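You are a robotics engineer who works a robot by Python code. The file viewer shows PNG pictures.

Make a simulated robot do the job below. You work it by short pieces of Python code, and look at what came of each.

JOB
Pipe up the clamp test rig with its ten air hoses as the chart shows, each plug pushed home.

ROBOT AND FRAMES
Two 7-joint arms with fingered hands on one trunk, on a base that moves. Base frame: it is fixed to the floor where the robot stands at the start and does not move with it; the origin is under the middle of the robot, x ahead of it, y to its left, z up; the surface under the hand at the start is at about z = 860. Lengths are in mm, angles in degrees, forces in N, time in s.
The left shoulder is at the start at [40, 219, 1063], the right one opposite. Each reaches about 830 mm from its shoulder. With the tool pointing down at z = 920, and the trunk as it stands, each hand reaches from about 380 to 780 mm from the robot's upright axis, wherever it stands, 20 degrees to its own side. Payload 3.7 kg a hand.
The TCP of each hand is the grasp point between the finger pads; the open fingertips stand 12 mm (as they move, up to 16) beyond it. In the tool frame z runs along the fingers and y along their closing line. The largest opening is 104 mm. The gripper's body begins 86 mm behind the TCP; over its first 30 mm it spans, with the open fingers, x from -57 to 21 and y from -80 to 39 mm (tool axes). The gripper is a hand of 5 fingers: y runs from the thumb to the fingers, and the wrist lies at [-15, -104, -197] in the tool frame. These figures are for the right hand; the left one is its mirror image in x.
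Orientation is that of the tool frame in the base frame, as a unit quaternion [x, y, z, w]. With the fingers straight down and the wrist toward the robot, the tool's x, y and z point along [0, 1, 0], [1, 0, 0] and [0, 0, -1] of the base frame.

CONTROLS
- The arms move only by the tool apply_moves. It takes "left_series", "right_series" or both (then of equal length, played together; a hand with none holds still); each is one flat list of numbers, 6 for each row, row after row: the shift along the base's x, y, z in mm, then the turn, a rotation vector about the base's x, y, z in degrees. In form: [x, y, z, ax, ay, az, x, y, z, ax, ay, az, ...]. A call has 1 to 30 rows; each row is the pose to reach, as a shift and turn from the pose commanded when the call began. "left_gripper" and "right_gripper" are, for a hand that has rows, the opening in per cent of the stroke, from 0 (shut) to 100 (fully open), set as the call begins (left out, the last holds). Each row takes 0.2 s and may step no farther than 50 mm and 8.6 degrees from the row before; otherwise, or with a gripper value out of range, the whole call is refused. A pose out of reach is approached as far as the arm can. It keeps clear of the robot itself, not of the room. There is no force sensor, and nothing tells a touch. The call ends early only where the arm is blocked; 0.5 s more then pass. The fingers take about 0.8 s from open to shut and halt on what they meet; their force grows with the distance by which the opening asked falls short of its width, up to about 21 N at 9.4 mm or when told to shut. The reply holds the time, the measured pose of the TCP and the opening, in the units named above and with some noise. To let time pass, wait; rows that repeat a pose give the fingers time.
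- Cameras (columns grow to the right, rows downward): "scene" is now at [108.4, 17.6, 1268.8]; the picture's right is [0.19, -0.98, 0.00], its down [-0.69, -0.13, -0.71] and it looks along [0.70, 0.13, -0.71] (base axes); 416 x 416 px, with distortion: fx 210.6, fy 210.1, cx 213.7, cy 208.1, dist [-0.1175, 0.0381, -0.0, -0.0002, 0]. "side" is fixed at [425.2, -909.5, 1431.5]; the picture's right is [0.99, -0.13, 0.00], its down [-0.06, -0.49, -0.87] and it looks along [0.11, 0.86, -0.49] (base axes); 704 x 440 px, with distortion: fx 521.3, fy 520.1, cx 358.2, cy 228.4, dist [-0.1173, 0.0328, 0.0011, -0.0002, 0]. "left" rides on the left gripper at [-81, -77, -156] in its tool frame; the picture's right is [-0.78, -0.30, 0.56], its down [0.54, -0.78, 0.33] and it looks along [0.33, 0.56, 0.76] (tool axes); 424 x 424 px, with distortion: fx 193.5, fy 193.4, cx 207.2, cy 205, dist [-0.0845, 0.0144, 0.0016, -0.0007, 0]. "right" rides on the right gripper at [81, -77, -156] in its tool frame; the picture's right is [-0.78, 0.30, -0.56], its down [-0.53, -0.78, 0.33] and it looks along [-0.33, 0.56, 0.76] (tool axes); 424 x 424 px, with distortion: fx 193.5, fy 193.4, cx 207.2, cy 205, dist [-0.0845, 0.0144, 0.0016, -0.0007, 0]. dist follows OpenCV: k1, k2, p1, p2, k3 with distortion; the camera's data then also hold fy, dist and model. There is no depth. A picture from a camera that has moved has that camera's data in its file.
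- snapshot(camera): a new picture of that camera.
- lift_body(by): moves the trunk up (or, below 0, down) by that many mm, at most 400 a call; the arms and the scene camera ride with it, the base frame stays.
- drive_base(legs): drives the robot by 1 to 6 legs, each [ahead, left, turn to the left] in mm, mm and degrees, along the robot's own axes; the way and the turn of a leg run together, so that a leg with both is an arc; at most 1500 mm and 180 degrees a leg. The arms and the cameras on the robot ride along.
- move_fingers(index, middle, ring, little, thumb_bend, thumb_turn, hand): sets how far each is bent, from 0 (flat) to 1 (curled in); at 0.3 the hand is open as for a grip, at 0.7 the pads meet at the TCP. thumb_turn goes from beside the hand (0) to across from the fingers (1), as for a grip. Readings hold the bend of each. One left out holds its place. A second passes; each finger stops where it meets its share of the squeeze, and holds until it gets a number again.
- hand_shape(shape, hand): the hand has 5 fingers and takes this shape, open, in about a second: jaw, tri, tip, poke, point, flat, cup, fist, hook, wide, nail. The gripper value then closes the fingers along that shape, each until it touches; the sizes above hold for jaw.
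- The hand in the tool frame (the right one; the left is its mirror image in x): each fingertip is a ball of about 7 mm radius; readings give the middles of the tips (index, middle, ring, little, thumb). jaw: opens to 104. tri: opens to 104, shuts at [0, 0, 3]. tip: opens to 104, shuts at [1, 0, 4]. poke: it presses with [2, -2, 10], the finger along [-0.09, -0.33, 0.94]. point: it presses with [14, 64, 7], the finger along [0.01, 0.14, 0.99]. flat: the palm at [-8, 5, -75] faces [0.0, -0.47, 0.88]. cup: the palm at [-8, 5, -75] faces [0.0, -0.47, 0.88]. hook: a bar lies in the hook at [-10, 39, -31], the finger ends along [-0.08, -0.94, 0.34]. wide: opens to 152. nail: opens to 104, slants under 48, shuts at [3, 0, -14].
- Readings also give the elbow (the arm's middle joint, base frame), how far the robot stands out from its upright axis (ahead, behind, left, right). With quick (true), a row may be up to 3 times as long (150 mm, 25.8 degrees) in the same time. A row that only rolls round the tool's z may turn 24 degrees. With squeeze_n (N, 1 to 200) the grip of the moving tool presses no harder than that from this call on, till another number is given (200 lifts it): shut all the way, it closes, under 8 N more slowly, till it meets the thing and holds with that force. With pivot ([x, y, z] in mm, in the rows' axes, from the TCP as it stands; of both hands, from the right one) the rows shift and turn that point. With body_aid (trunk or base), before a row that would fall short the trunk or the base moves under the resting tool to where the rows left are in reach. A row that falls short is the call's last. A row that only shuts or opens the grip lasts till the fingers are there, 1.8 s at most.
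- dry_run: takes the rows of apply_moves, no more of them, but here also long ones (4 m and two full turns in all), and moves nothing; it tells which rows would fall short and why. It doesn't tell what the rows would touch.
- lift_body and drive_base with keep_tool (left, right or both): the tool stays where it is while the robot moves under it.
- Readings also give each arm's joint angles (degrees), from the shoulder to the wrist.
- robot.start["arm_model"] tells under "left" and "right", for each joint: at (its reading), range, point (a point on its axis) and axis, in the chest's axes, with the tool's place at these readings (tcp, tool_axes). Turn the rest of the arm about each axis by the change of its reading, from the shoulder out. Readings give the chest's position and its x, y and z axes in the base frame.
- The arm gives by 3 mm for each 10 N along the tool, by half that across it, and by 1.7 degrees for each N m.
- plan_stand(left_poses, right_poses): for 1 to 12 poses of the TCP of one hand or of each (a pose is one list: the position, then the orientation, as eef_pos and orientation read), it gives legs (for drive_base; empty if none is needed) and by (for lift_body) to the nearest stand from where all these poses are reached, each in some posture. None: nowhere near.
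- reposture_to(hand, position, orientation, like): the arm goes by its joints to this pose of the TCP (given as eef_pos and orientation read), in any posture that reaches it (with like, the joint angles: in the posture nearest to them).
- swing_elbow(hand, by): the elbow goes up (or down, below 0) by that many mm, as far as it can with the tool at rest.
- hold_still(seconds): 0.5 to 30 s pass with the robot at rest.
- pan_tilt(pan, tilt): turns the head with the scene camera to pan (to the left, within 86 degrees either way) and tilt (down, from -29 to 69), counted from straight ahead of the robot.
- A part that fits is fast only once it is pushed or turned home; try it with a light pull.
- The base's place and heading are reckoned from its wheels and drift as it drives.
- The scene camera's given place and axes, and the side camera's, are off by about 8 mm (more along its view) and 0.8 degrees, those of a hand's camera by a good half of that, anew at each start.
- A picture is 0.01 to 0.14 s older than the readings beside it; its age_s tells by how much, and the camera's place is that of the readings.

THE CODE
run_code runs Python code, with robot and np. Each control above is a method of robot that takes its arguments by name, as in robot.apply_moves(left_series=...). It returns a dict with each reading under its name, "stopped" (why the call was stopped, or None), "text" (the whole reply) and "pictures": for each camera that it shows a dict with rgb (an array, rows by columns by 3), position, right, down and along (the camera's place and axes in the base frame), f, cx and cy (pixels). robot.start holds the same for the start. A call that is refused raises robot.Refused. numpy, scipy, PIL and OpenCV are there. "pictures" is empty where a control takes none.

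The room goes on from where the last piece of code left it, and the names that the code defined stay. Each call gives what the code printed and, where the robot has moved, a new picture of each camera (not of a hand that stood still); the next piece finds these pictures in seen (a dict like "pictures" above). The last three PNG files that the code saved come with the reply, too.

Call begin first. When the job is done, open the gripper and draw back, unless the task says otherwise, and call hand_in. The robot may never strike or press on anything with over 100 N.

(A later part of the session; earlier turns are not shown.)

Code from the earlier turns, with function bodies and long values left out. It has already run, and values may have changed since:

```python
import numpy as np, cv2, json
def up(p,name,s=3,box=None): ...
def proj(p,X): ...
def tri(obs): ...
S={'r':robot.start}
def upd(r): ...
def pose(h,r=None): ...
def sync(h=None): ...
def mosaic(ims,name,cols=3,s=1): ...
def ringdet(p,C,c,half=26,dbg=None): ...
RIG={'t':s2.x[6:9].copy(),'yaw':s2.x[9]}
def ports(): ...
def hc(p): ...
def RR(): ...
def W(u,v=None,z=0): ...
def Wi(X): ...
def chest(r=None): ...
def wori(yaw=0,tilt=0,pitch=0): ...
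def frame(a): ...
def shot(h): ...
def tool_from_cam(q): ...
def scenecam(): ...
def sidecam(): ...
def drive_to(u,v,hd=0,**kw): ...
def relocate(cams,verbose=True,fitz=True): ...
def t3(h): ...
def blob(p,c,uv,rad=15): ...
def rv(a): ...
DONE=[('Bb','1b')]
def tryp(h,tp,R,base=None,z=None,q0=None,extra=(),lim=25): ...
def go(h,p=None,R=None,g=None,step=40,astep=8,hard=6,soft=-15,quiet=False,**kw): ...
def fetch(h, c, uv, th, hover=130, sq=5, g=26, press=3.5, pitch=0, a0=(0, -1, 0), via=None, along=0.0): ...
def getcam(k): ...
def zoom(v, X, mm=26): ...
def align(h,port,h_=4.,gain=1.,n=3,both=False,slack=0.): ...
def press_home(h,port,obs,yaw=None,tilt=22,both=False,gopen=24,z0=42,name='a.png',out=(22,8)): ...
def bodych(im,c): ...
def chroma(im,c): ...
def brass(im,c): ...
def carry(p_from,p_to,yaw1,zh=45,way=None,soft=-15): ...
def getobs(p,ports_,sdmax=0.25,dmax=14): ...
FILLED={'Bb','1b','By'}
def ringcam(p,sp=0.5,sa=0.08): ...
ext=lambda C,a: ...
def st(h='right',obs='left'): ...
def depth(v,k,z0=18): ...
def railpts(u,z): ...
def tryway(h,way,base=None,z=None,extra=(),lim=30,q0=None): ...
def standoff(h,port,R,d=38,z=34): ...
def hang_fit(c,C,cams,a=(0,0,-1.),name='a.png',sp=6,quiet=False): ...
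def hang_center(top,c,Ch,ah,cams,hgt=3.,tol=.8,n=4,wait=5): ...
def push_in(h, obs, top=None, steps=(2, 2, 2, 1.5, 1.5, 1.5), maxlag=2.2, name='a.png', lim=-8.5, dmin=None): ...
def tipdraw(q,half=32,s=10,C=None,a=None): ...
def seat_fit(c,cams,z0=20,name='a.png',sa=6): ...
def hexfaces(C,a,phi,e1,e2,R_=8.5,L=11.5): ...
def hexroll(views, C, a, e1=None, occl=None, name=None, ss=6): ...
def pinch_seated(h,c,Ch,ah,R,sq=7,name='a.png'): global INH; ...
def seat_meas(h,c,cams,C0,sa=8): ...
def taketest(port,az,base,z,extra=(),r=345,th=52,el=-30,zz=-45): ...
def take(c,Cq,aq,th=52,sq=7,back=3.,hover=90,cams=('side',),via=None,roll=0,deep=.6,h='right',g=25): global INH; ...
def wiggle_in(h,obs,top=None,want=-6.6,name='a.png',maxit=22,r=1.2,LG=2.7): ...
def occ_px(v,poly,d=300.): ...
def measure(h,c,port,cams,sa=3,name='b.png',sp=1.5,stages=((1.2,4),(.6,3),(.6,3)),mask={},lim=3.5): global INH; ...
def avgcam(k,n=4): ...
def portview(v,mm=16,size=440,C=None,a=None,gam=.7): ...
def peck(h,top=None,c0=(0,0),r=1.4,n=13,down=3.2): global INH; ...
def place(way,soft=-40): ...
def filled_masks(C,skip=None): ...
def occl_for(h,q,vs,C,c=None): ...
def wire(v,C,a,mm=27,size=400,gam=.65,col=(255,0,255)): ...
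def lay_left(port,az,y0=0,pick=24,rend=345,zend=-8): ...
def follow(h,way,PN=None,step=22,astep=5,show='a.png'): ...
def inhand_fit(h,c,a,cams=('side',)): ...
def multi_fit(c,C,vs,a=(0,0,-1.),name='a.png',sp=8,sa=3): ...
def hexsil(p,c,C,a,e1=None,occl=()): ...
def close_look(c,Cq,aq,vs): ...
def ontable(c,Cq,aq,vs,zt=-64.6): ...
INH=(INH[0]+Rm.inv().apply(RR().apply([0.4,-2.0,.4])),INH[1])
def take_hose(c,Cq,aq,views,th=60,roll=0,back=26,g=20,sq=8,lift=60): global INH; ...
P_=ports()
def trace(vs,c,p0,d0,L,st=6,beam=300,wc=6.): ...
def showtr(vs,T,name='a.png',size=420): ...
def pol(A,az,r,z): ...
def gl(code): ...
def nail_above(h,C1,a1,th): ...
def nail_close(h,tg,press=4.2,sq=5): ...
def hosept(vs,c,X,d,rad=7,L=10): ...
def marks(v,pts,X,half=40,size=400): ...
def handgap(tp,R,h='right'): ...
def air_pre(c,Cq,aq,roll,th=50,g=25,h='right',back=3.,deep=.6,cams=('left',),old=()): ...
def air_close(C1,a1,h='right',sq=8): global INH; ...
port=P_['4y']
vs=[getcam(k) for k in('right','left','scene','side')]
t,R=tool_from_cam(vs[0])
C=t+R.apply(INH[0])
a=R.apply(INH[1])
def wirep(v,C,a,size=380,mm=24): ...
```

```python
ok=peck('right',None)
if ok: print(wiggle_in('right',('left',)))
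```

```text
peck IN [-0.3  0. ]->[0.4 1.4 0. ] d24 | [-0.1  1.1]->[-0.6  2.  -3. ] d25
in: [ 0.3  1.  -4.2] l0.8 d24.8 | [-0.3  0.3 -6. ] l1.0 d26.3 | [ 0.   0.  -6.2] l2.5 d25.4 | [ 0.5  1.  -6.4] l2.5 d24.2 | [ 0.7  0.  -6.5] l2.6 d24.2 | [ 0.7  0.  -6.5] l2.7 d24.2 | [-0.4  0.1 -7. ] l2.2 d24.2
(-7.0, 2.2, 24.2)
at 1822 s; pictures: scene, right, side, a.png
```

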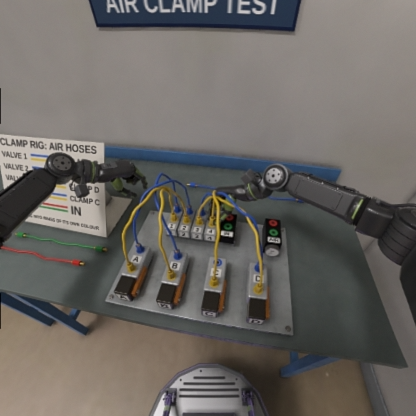

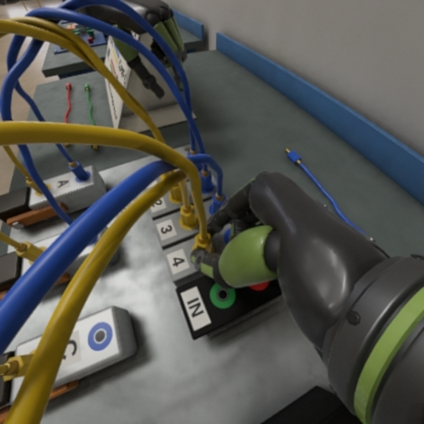

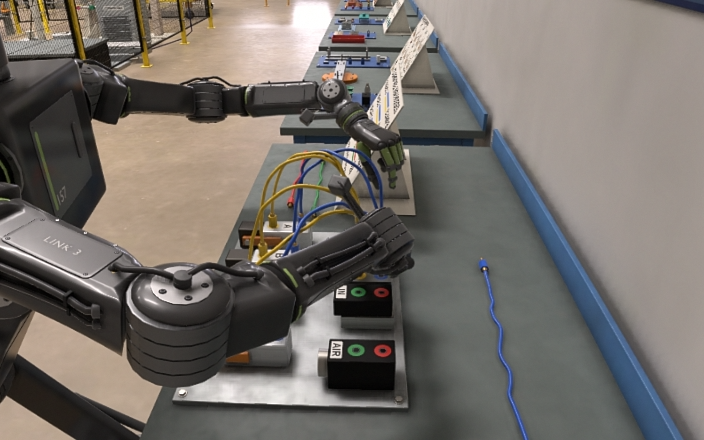

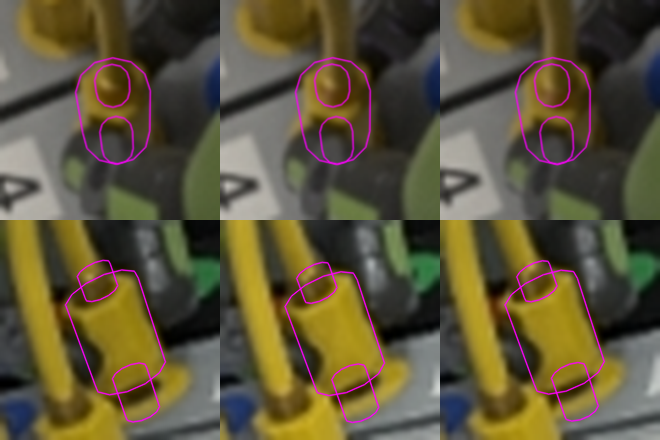

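```python
press_home('right',port,'left',yaw=42,tilt=26,gopen=23)
```

```text
press [(41.2, 2.5), (41.0, 5.2), (39.2, 6.4), (38.8, 8.1), (36.0, 7.2), (35.0, 8.2), (35.0, 10.3)] op 0.0 i [3.8 5.2 4.7] m [ -9.6  -2.5 -57.3] t [  1.6 -11.1   4.1]
at 1835 s; pictures: scene, right, side, a.png
```

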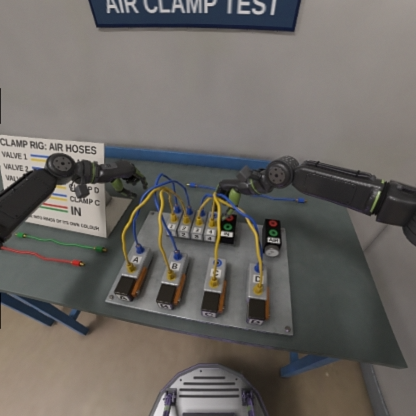

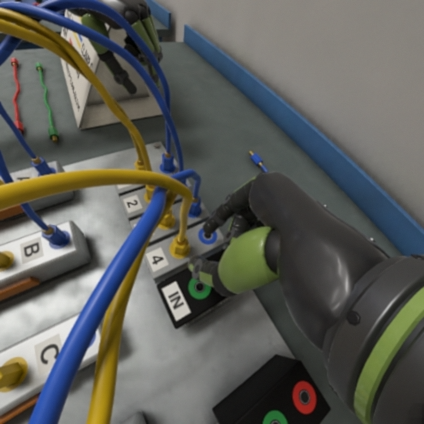

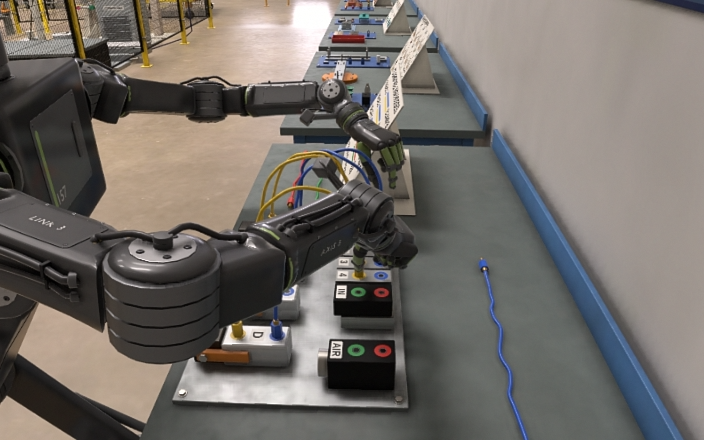

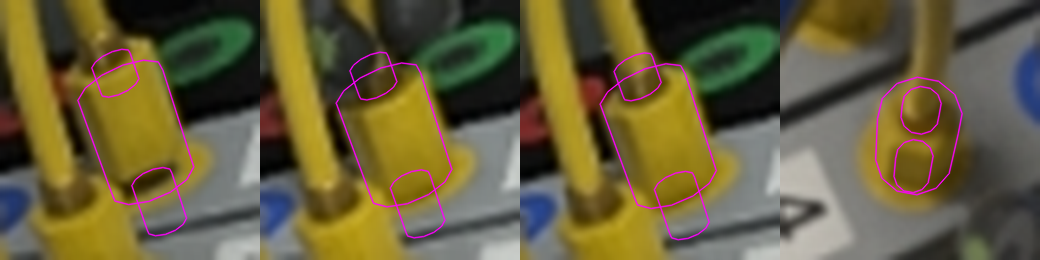

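```python
print(FILLED,DONE)
FILLED.append('4y') if isinstance(FILLED,list) else FILLED.add('4y'); DONE.append(('Cy','4y'))
go('right',W(0,-215,90),wori(42,30),step=20,soft=-40)
go('right',W(20,-400,150),wori(30,15))
go('left',W(10,118,170),wori(-45,0,22),step=25)
go('left',W(-60,90,290),wori(-30,-8,12))
go('left',W(-230,150,280),wori(-5,-25))
vs=[getcam(k) for k in('scene','side','left','right')]
HS={}
for nm,c_ in (('Cy','y'),('4y','y'),('Db','b'),('Dy','y'),('By','y'),('Bb','b')):
    H_=trace(vs,c_,P_[nm]+[0,0,30],[0,0,1],400); print(nm,np.array([Wi(x) for x in H_[::4]]).round().astype(int).tolist()); HS[nm]=H_
showtr(vs[:3],np.vstack(list(HS.values())),size=560)
```

```text
{'1b', '3y', '3b', 'Ay', 'Db', 'Dy', '1y', 'Ab', '2b', '2y', 'Bb', 'By', 'Cy'} [('Bb', '1b'), ('By', '1y'), ('Ay', '2y'), ('Ab', '2b'), ('Dy', '3y'), ('Db', '3b')]
Cy [[-218, -155, 18], [-216, -156, 42], [-212, -156, 65], [-207, -157, 89], [-200, -156, 112], [-189, -158, 133], [-176, -159, 153], [-160, -154, 171], [-141, -146, 183], [-132, -127, 192], [-130, -105, 202], [-123, -84, 211], [-116, -62, 218], [-125, -45, 229], [-139, -37, 246], [-155, -29, 262], [-173, -19, 275]]
4y [[-38, -120, 30], [-39, -121, 54], [-40, -122, 78], [-44, -124, 101], [-52, -119, 123], [-61, -98, 130], [-70, -76, 131], [-81, -55, 131], [-93, -34, 135], [-109, -18, 141], [-128, -12, 154], [-142, -24, 170], [-161, -32, 179], [-179, -32, 165], [-193, -36, 146], [-206, -35, 126], [-214, -35, 104]]
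Db [[-158, -265, 18], [-155, -266, 42], [-154, -260, 65], [-150, -253, 87], [-146, -243, 109], [-153, -225, 123], [-163, -208, 136], [-172, -191, 149], [-178, -174, 165], [-184, -157, 181], [-189, -140, 197], [-198, -124, 213], [-206, -105, 225], [-218, -86, 235], [-227, -67, 246], [-230, -54, 265], [-233, -40, 284]]
Dy [[-218, -265, 18], [-211, -266, 40], [-195, -277, 54], [-177, -289, 63], [-156, -297, 72], [-133, -293, 79], [-109, -292, 78], [-86, -293, 74], [-75, -306, 58], [-68, -323, 43], [-61, -341, 28], [-53, -358, 14], [-44, -375, -1], [-38, -393, -15], [-35, -412, -30], [-31, -431, -43], [-24, -450, -57]]
By [[-218, -45, 18], [-217, -45, 42], [-215, -42, 66], [-213, -39, 89], [-210, -35, 113], [-201, -34, 135], [-187, -34, 154], [-169, -32, 170], [-149, -28, 183], [-129, -21, 193], [-108, -13, 190], [-99, -1, 172], [-93, -2, 149], [-97, -3, 125], [-108, 0, 104], [-121, 3, 85], [-129, 5, 63]]
Bb [[-158, -45, 18], [-158, -43, 42], [-156, -39, 65], [-154, -33, 88], [-150, -25, 111], [-145, -19, 133], [-133, -7, 150], [-116, 1, 164], [-102, 4, 183], [-85, 0, 199], [-64, -11, 206], [-48, -22, 219], [-29, -33, 228], [-11, -47, 223], [6, -57, 209], [26, -62, 197], [45, -65, 182]]
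at 1843 s; pictures: scene, right, left, side, a.png
```

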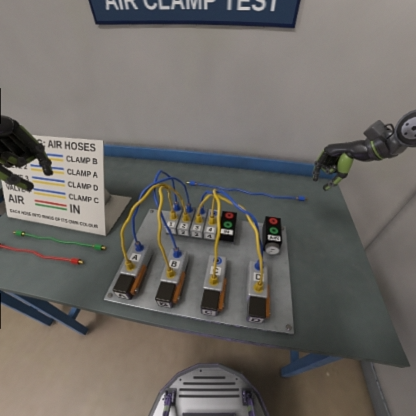

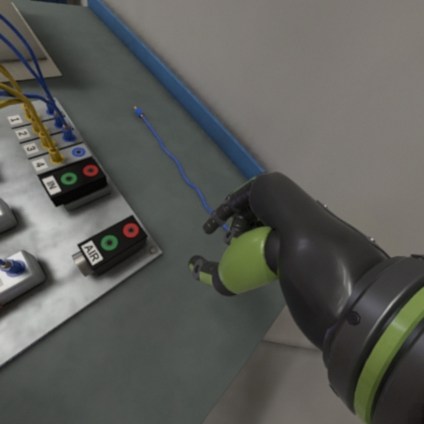

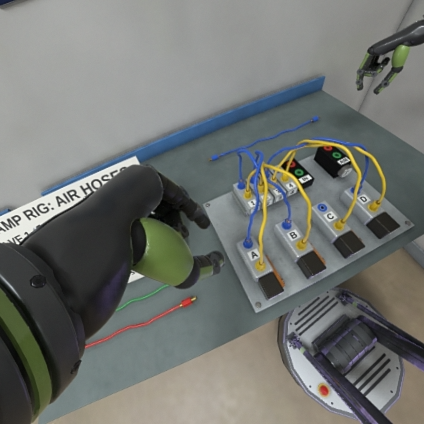

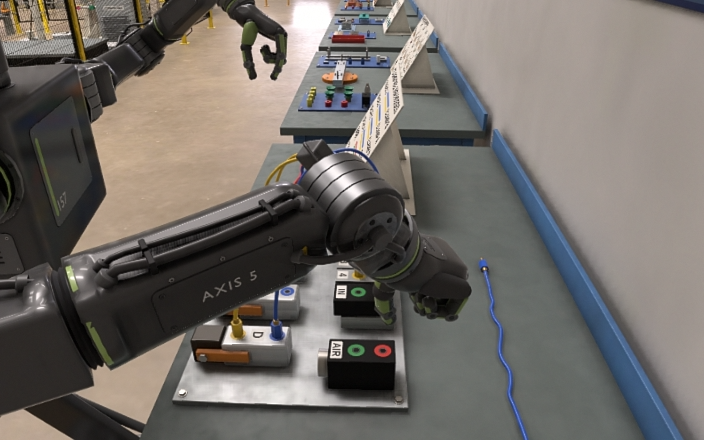

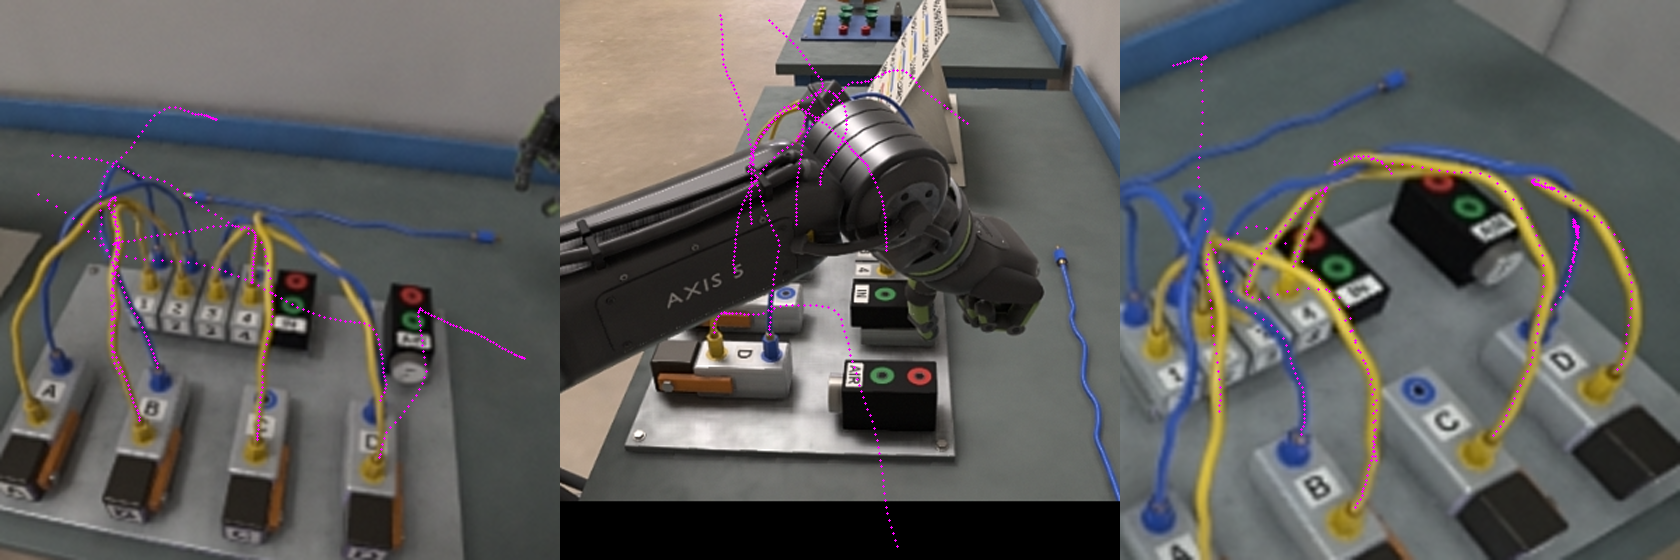

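```python
q0=S['r']['right_joint angles']
way1=[(195,-430,-57,0,14),(195,-420,0,0,8),(190,-390,100,5,-10),(175,-330,220,15,-30),(140,-300,340,28,-48),(80,-290,450,40,-60),(20,-300,520,50,-65)]
print('base A'); tryway('right',way1,base=(-490,-200,15),z=1220,q0=q0)
print('base B')
way2=[(-100,-360,520,50,-65),(-200,-330,520,50,-65),(-270,-290,520,50,-65),(-270,-215,520,50,-65),(-165,-190,500,50,-65),(-158,-160,455,50,-65)]
tryway('right',way2,base=(-690,-190,3),z=1165,q0=q0)
tryway('right',[(-100,-300,675,50,-65),(-165,-190,675,50,-65),(-165,-190,560,50,-65)],base=(-690,-190,3),z=1165,q0=q0)
for yaw in(-10,0,10,20,30,45):
    R=wori(yaw,-25); print(yaw,tryp('left',P_['Cb']+[0,0,22]-R.apply([-1,0,3.7]),R,base=(-690,-190,3),z=1165,q0=S['r']['left_joint angles'],lim=30))
```

```text
base A
(195, -430, -57, 0, 14) table:knuck17 [78, 55, -109, 68, 78, -23, 46]
(195, -420, 0, 0, 8) clear [88, 56, -111, 76, 69, -35, 54]
(190, -390, 100, 5, -10) clear [102, 51, -113, 84, 64, -58, 51]
(175, -330, 220, 15, -30) clear [115, 39, -113, 86, 63, -77, 40]
(140, -300, 340, 28, -48) clear [128, 34, -112, 92, 63, -85, 25]
(80, -290, 450, 40, -60) clear [141, 35, -108, 100, 66, -88, 11]
(20, -300, 520, 50, -65) clear [150, 40, -102, 105, 72, -88, -1]
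base B
(-100, -360, 520, 50, -65) clear [137, 30, -92, 74, 71, -74, -25]
(-200, -330, 520, 50, -65) clear [144, 33, -89, 92, 75, -85, -13]
(-270, -290, 520, 50, -65) clear [150, 29, -86, 98, 80, -93, -4]
(-270, -215, 520, 50, -65) clear [150, 16, -87, 90, 79, -93, 0]
(-165, -190, 500, 50, -65) clear [141, 10, -92, 75, 71, -83, -5]
(-158, -160, 455, 50, -65) clear [137, 7, -95, 79, 68, -82, 2]
(-100, -300, 675, 50, -65) short24 clear [145, -8, -93, 6, 87, -74, -61]
(-165, -190, 675, 50, -65) short23 clear [150, -19, -98, 6, 92, -79, -51]
(-165, -190, 560, 50, -65) short44 clear [144, -19, -90, 6, 84, -85, -46]
-10 By1y:wrist-16 Bb1b:palmB10 Cy4y:thumb25 j4=98
0 By1y:wrist-3 Bb1b:palmB14 Cy4y:thumb18 j4=102
10 By1y:wrist10 Cy4y:thumb12 Bb1b:palmB15 j4=105
20 Cy4y:thumb6 Bb1b:palmB13 By1y:wrist25 j4=106
30 Cy4y:thumb-1 Bb1b:palmB14 By1y:palmB29 j4=106
45 Cy4y:thumb-9 Bb1b:knuck28 By1y:palmB29 j4=103
at 1843 s; pictures: none, as the robot has not moved
```

```python
go('left',W(-330,130,290),wori(-5,-25))
drive_to(-490,-200,15)
upd(robot.lift_body(by=float(1220-chest()[0][2]))); sync()
relocate([scenecam(),hc(shot('left')),hc(shot('right')),sidecam()]); P_=ports()
way1=[(195,-420,0,0,8),(190,-390,100,5,-10),(175,-340,220,15,-30),(150,-320,340,28,-48),(125,-320,430,38,-58),(80,-340,500,46,-63),(20,-370,520,50,-65)]
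tryway('right',way1,q0=S['r']['right_joint angles'])
upd(robot.hand_shape(shape='nail',hand='right')); sync()
COL='b'; port=P_['Cb']
C1,a1=fetch('right','b',(195,-430),14,hover=110,press=4.2,g=24)
```

```text
base [-488.  -200.8   15. ]
relocate [3, 0, 5, 5] [ 1.1  0.7  0.  -0. ] 2.9
relocate [3, 0, 5, 5] [ 0.  0. -0. -0.] 2.9
(195, -420, 0, 0, 8) clear [87, 57, -110, 78, 68, -36, 55]
(190, -390, 100, 5, -10) clear [101, 52, -111, 85, 63, -60, 51]
(175, -340, 220, 15, -30) clear [114, 41, -111, 88, 62, -78, 40]
(150, -320, 340, 28, -48) clear [127, 37, -111, 92, 61, -85, 23]
(125, -320, 430, 38, -58) clear [136, 38, -108, 95, 62, -84, 8]
(80, -340, 500, 46, -63) clear [145, 44, -104, 100, 67, -84, -4]
(20, -370, 520, 50, -65) clear [152, 52, -101, 109, 73, -88, -9]
plug [ 190.3 -433.9  -57. ] (np.float64(-86.7), np.float64(-0.0)) [-0.1 -0.2 -0. ] 0.281
down [-1.3 -0.3  1.7] -1.9
op 12.8 i [  4.2  13.3 -13.9] m [ -7.9  -3.2 -56.5] t [  2.9 -13.5 -15.3]
op 13.3 i [  2.7  12.9 -14.1] m [ -7.7  -4.1 -54.1] t [  2.8 -15.  -15.8]
at 1857 s; pictures: scene, right, left, side, a.png
```

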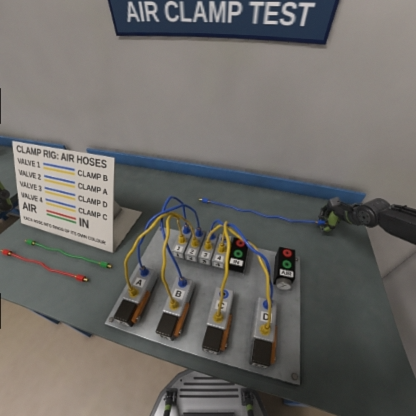

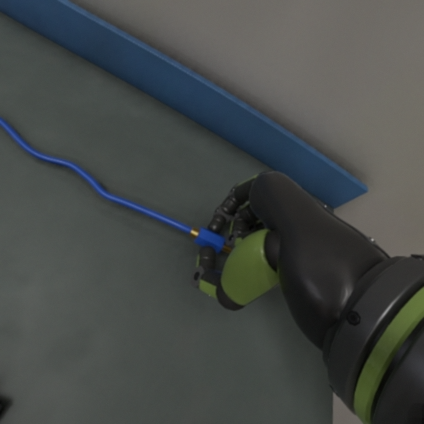

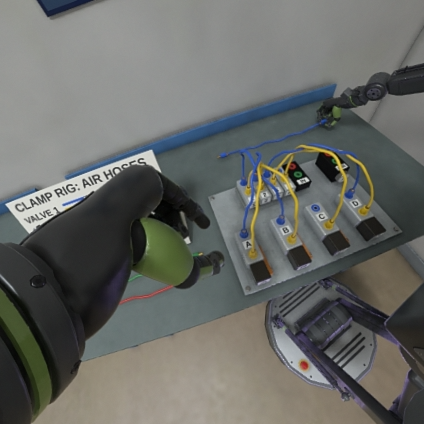

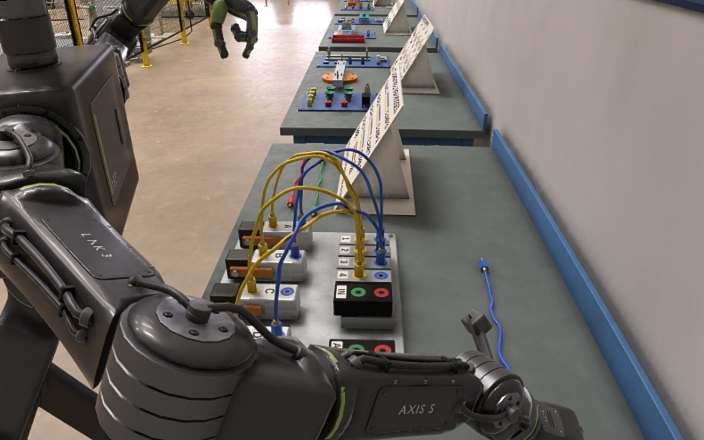

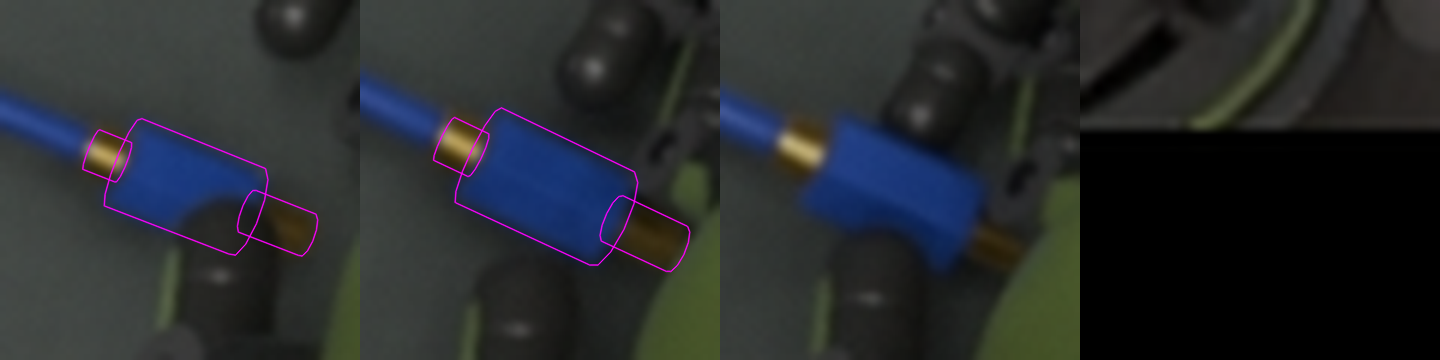

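```python
follow('right',way1[:6],step=12,astep=3)
upd(robot.hold_still(seconds=3))
```

```text
27.9 27.9 27.0 27.0 27.0 27.0
at 1875 s; pictures: scene, right, side, a.png
```

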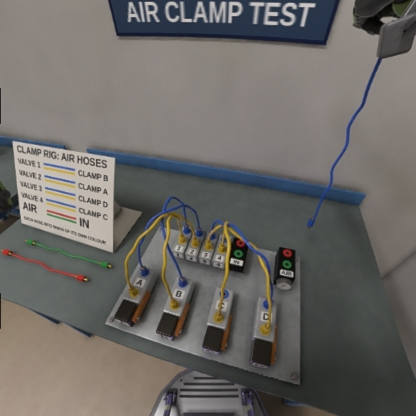

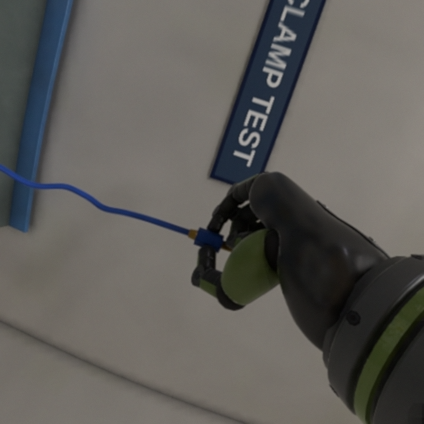

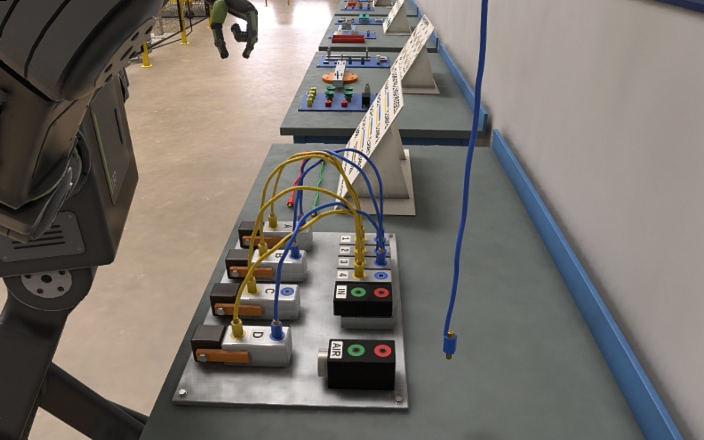

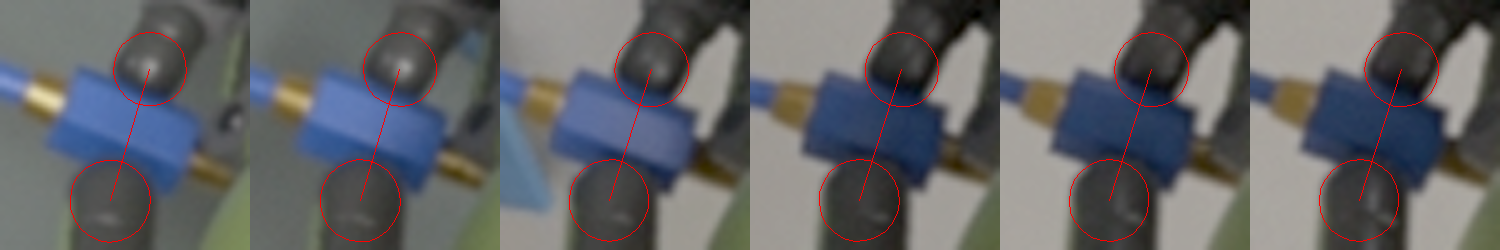

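```python
follow('right',[(60,-410,515,48,-64)],step=10,astep=3,show=None)
drive_to(-600,-195,15); print(t3('right'),Wi(pose('right')[0]))
drive_to(-690,-190,3,keep_tool='right'); print(t3('right'),Wi(pose('right')[0]))
upd(robot.lift_body(by=float(1165-chest()[0][2]),keep_tool='right')); sync()
relocate([scenecam(),hc(shot('left')),sidecam()]); P_=ports(); port=P_['Cb']
print(Wi(pose('right')[0]),Wi(pose('left')[0]),chest()[0],S['r']['right_joint angles'])
```

```text
27.0 
base [-597.6 -193.7   14.9]
op 11.4 i [  3.6  12.1 -14.6] m [ -7.7  -4.1 -54.1] t [  3.2 -14.9 -14.4] [ -41.3 -412.9  510.5]
base [-691.1 -194.3    3.3]
op 10.1 i [  2.7  12.4 -13.2] m [ -7.7  -4.1 -54.1] t [  2.  -14.2 -14.9] [ -38.6 -413.1  510.7]
relocate [0, 0, 4] [-0.  -1.1  0.1  0. ] 0.2
relocate [0, 0, 4] [-0.  0. -0. -0.] 0.2
[ -38.9 -411.8  509.8] [-415.1  113.   265.4] [-120.6 -152.5 1164.6] [135.7, 28.9, -97.5, 63.3, 74.6, -67.0, -31.8]
at 1888 s; pictures: scene, right, left, side
```

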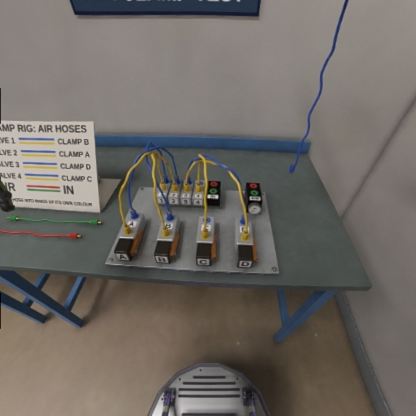

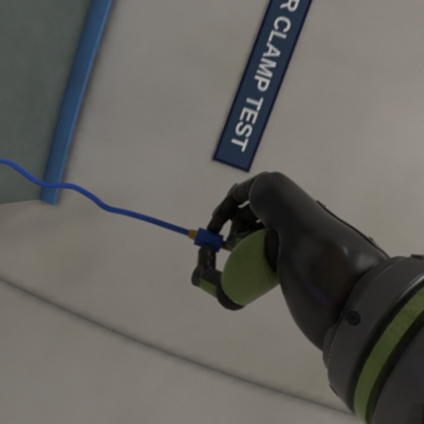

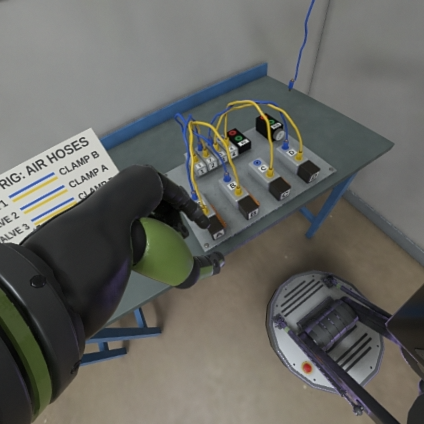

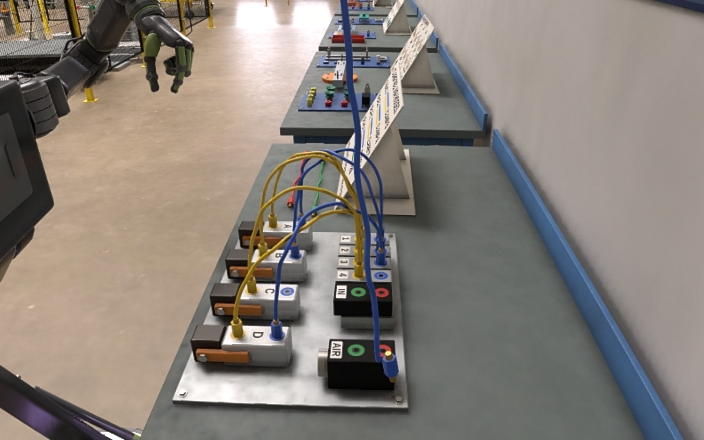

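```python
go('left',W(-300,20,280),wori(0,-25))
go('left',W(-270,-120,240),wori(5,-20),step=25)
vl=hc(shot('left')); sc=scenecam(); P_=ports(); free=[k for k in P_ if k not in FILLED]
mosaic([marks(v,[P_[k] for k in free],W(-70,-200,0),hf,700) for v,hf in((vl,110),(sc,55))],'a.png',2)
```

```text
at 1896 s; pictures: scene, left, side, a.png
```

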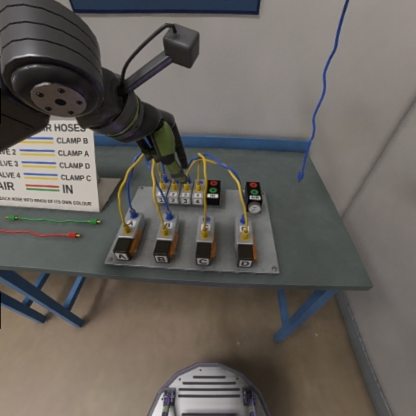

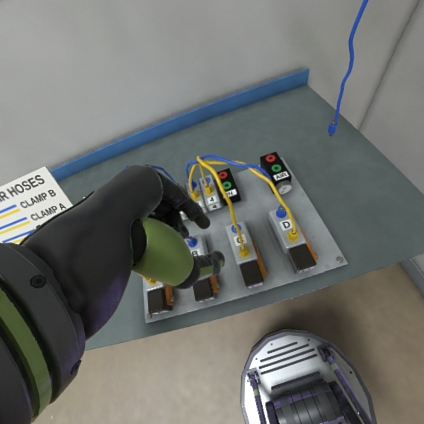

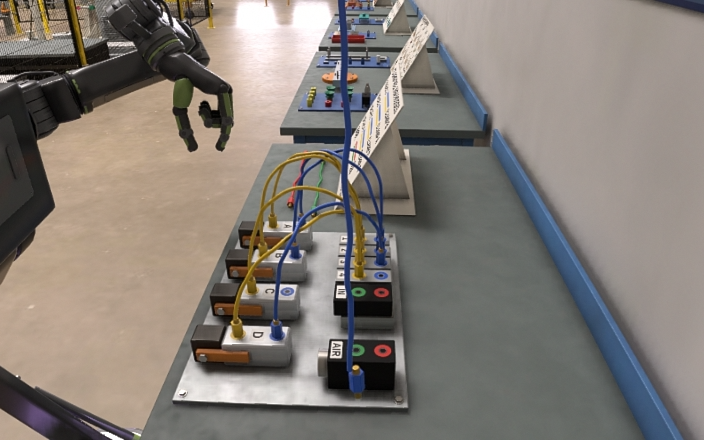

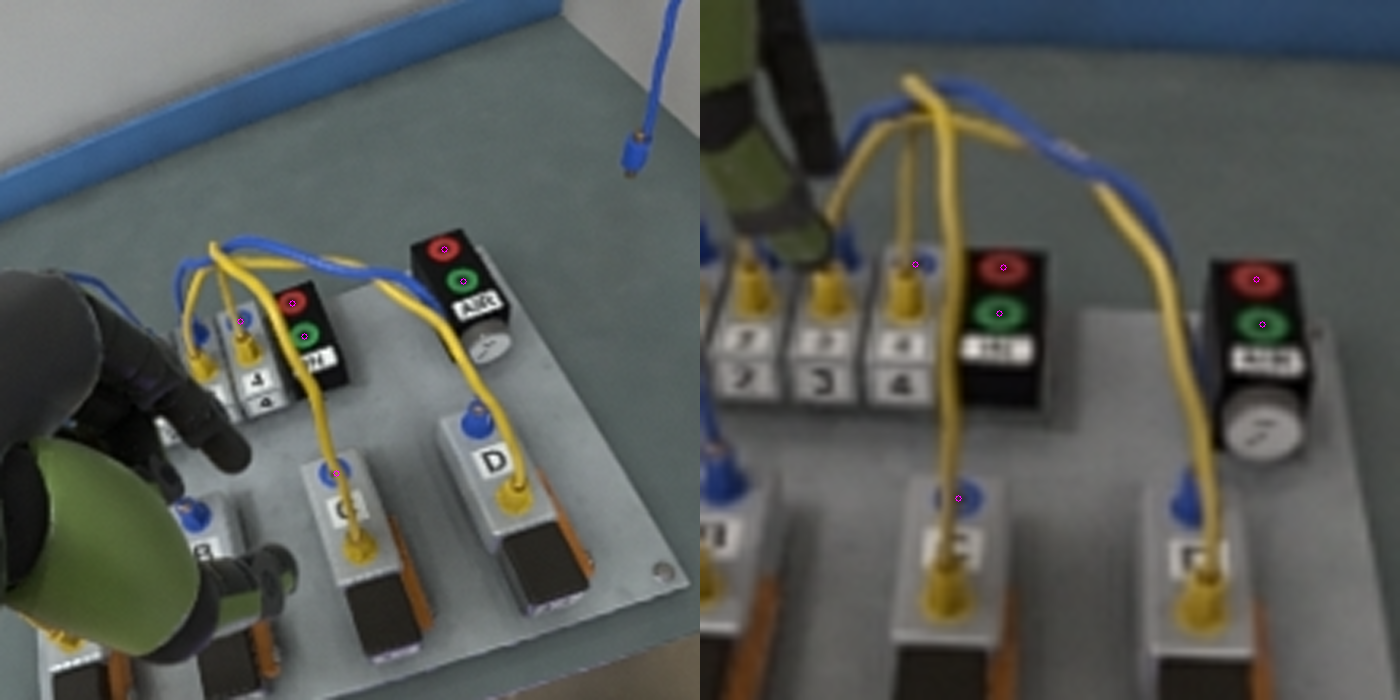

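```python
def ringinfo(v):
    out=[]
    for k in [k for k in ports() if k not in FILLED]:
        d=ringdet(v,ports()[k],k[-1],half=26); out.append((k,None if not d else (round(float(d['sd']),2),rv(d['W']-ports()[k])[:2].tolist(),round(float(d['r']),1))))
    return out
print(ringinfo(vl)); cams=[vl]
for (u,v,z,yaw,t_) in ((-270,-60,235,0,-45),(-290,-120,215,10,-35)):
    go('left',W(u,v,z),wori(yaw,t_),step=25); q=hc(shot('left')); cams.append(q); print(ringinfo(q))
mosaic([q['rgb'] for q in cams],'a.png',3)
```

```text
[('4b', None), ('INr', None), ('INg', None), ('AIRr', (0.34, [0.09295991969480397, 0.259947795864956], 13.8)), ('AIRg', (0.37, [0.14836928932364782, 0.2222219113242709], 13.4)), ('Cb', None)]
[('4b', None), ('INr', (0.46, [0.7559540955319631, -0.5834131297755988], 13.9)), ('INg', (0.27, [0.8123428619812969, -0.4978538426145673], 13.6)), ('AIRr', None), ('AIRg', None), ('Cb', (0.14, [0.6931216318835496, -0.25003570312309736], 12.8))]
[('4b', None), ('INr', None), ('INg', None), ('AIRr', (1.96, [1.0145788636874653, -2.691469622099674], 12.4)), ('AIRg', None), ('Cb', (0.77, [0.5543329421717407, 2.06006858637777], 12.0))]
at 1902 s; pictures: scene, left, side, a.png
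```

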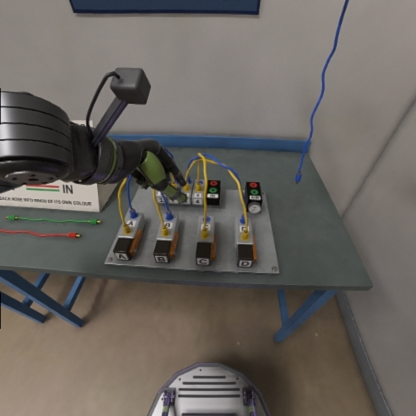

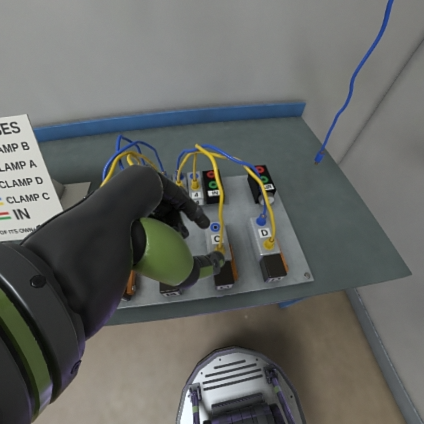

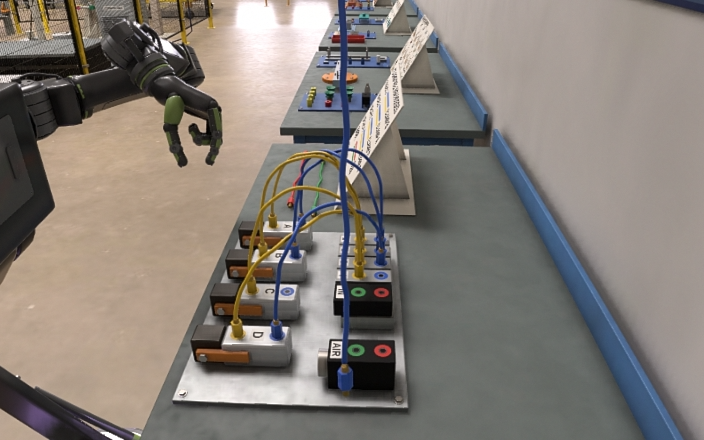

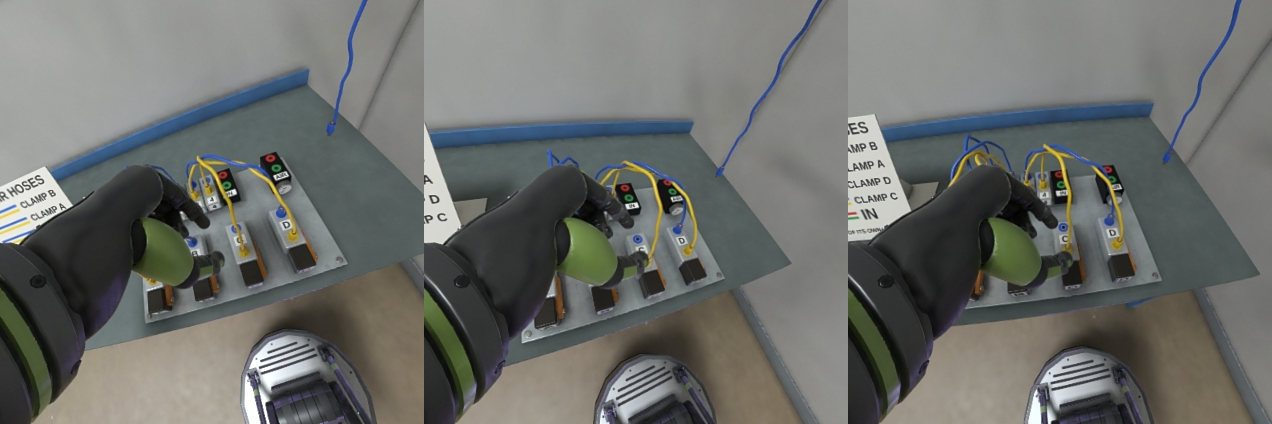

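```python
RIG['t']=RIG['t']+RR().apply([.5,-.3,0]); P_=ports(); port=P_['Cb']
follow('right',[(-150,-400,520,50,-65),(-260,-380,520,50,-65)],step=6,astep=3,show=None)
RLh=wori(10,-45)
print(tryp('left',W(-300,-290,110),RLh,q0=S['r']['left_joint angles'],lim=40))
go('left',W(-330,-200,215),RLh,step=25)
go('left',W(-305,-285,125),RLh,step=20)
upd(robot.hold_still(seconds=14))
vs=[getcam(k) for k in('left','side','scene')]
X0=W(-262,-368,80); X,e=tri([(v,blob(v,'b',proj(v,X0)[0],30)) for v in vs]); print(Wi(X),e)
C,a=multi_fit('b',X,vs); print(Wi(C))
```

```text
26.6 26.6 
clear j4=129
[-257.9 -383.6   74.1] [0.8 0.4 1.2]
tip-port [ -99.2 -229.    67.2] lean [ 2.5 -2.1] 0.183 [0, 6, 0]
[-258.2 -383.4   79.1]
at 1932 s; pictures: scene, right, left, side, a.png
```

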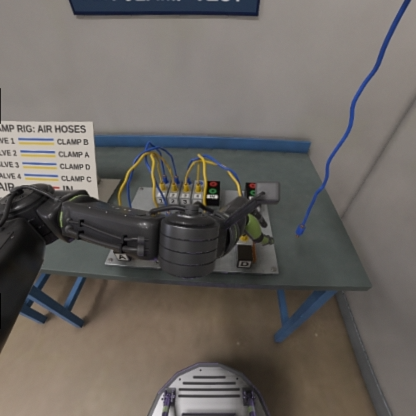

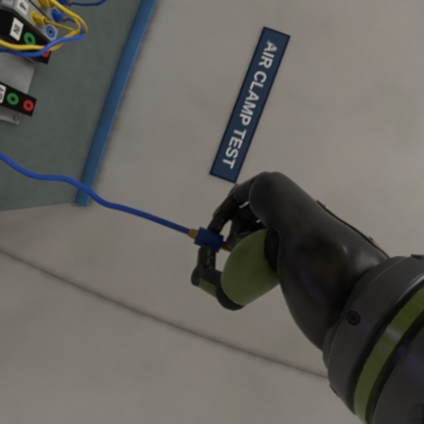

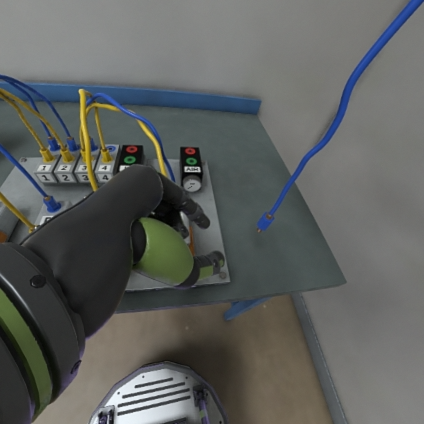

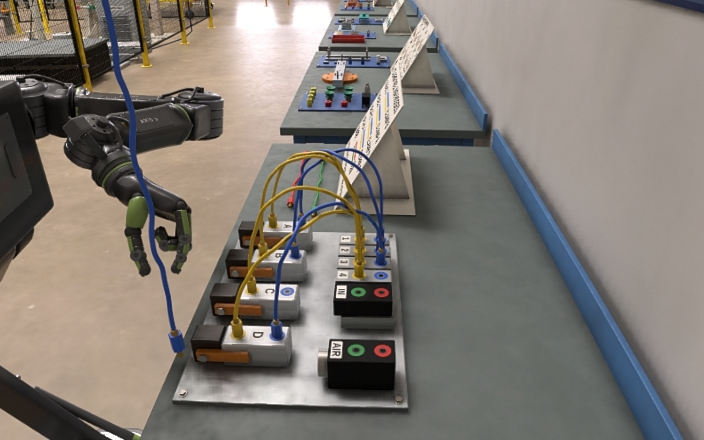

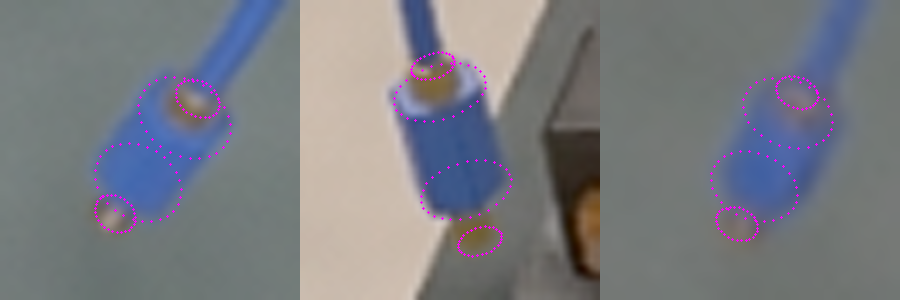

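```python
views=[]
for yaw,t_,d_,z_ in ((10,-25,36,-15),(35,-30,36,-25)):
    R=wori(yaw,t_); go('left',standoff('left',C,R,d_,z_),R,step=15); upd(robot.hold_still(seconds=1))
    v=getcam('left'); sd=getcam('side'); C,a=multi_fit('b',C,[v,sd],a,name=None,sp=3); views.append((v,C,a)); hexsil(v,'b',C,a); hexroll([v],C,a)
hexroll([sd],C,a)
mosaic([wire(v,C_,a_,size=400) for v,C_,a_ in views]+[wire(sd,C,a,size=400)],'a.png',3)
```

```text
tip-port [ -99.2 -228.4   68.2] lean [ 3.2 -0.9] 0.178 [1, 6]
outline: flat at -20.0 ratio 2.7 [1.3, 1.0, 1.0, 1.2, 1.5, 1.9, 2.3, 2.5, 2.6, 2.7, 2.4, 1.8]
flat at -21.0 [(-21.0, 13.3)]
tip-port [ -99.1 -226.9   67. ] lean [ 2.8 -0.3] 0.177 [0, 6]
outline: flat at -20.0 ratio 2.96 [1.6, 1.3, 1.0, 1.1, 1.4, 1.9, 2.4, 2.8, 3.0, 2.9, 2.6, 2.1]
flat at -24.0 [(-24.0, 13.3)]
flat at 24.0 [(24.0, 2.4)]
at 1937 s; pictures: scene, left, side, a.png
```

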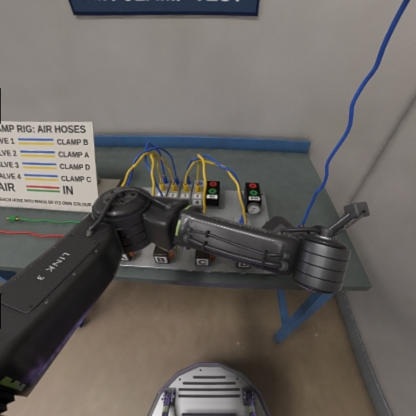

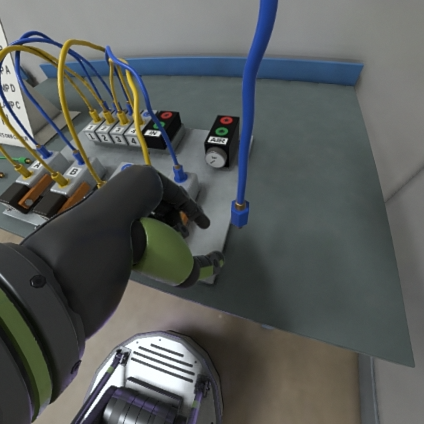

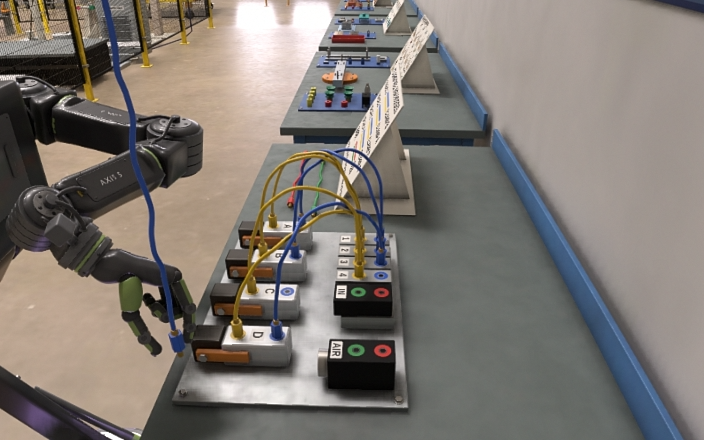

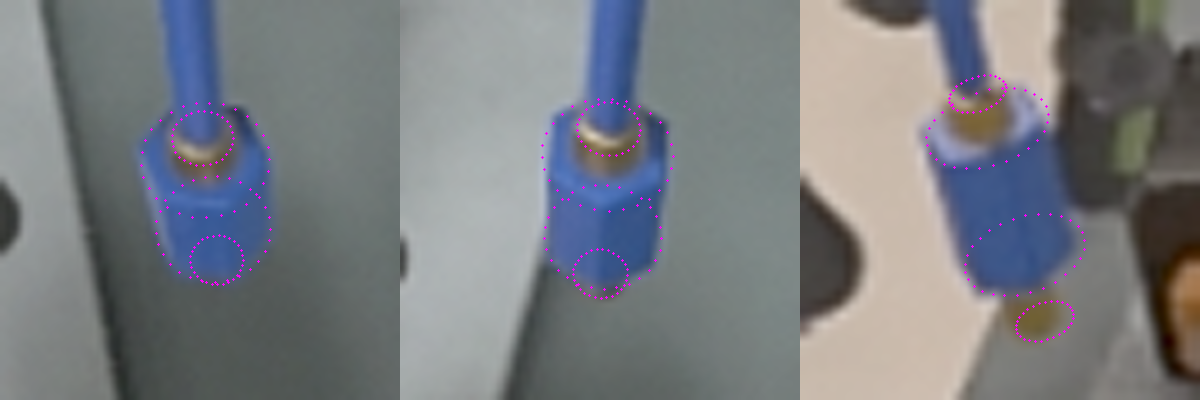

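```python
q0=S['r']['right_joint angles']
for y_ in(20,28,72,80):
    print('yaw',y_); tryway('right',[(-260,-380,520,y_,-65),(-270,-215,520,y_,-65),(-165,-185,500,y_,-65),(-158,-155,450,y_,-65)],q0=q0)
print(robot.start['arm_model']['right']['joints'][0] if 'joints' in robot.start['arm_model']['right'] else robot.start['arm_model']['right'].keys())
```

```text
yaw 20
(-260, -380, 520, 20, -65) clear [155, 26, -100, 92, 75, -108, 4]
(-270, -215, 520, 20, -65) clear [153, -2, -98, 69, 79, -111, 9]
(-165, -185, 500, 20, -65) clear [142, -14, -104, 44, 72, -99, -1]
(-158, -155, 450, 20, -65) clear [138, -16, -106, 47, 71, -99, 6]
yaw 28
(-260, -380, 520, 28, -65) clear [155, 30, -97, 96, 76, -103, 0]
(-270, -215, 520, 28, -65) clear [153, 3, -95, 76, 79, -106, 8]
(-165, -185, 500, 28, -65) clear [143, -7, -101, 55, 72, -95, 0]
(-158, -155, 450, 28, -65) clear [139, -10, -103, 58, 71, -95, 7]
yaw 72
(-260, -380, 520, 72, -65) clear [147, 52, -83, 102, 93, -75, -33]
(-270, -215, 520, 72, -65) clear [149, 27, -85, 97, 87, -74, -13]
(-165, -185, 500, 72, -65) clear [139, 20, -90, 83, 80, -65, -19]
(-158, -155, 450, 72, -65) clear [136, 18, -94, 88, 74, -62, -10]
yaw 80
(-260, -380, 520, 80, -65) clear [144, 55, -81, 101, 100, -72, -42]
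(-270, -215, 520, 80, -65) clear [147, 31, -84, 98, 91, -68, -20]
(-165, -185, 500, 80, -65) clear [137, 23, -89, 84, 85, -60, -27]
(-158, -155, 450, 80, -65) clear [135, 21, -92, 89, 78, -56, -17]
dict_keys(['at', 'range', 'point', 'axis', 'slides', 'tcp', 'tool_axes'])
at 1937 s; pictures: none, as the robot has not moved
```

```python
go('left',W(-320,-280,130),wori(15,-35),step=20)
go('left',W(-330,-150,230),wori(10,-30),step=25)
go('left',W(-300,-70,240),wori(10,-30),step=25)
follow('right',[(-285,-340,520,62,-65),(-290,-260,520,72,-65),(-275,-215,520,80,-65)],step=5,astep=2,show=None)
upd(robot.hold_still(seconds=4))
vs=[getcam(k) for k in('left','side','scene')]
X0=W(-275,-215,80); X,e=tri([(v,blob(v,'b',proj(v,X0)[0],18)) for v in vs]); print(Wi(X),e)
mosaic([marks(v,[X],X,60,400) for v in vs],'a.png',3)
```

```text
26.6 26.6 26.6 
[-274.6 -216.4   75.2] [0.4 1.1 0.8]
at 1957 s; pictures: scene, right, left, side, a.png
```

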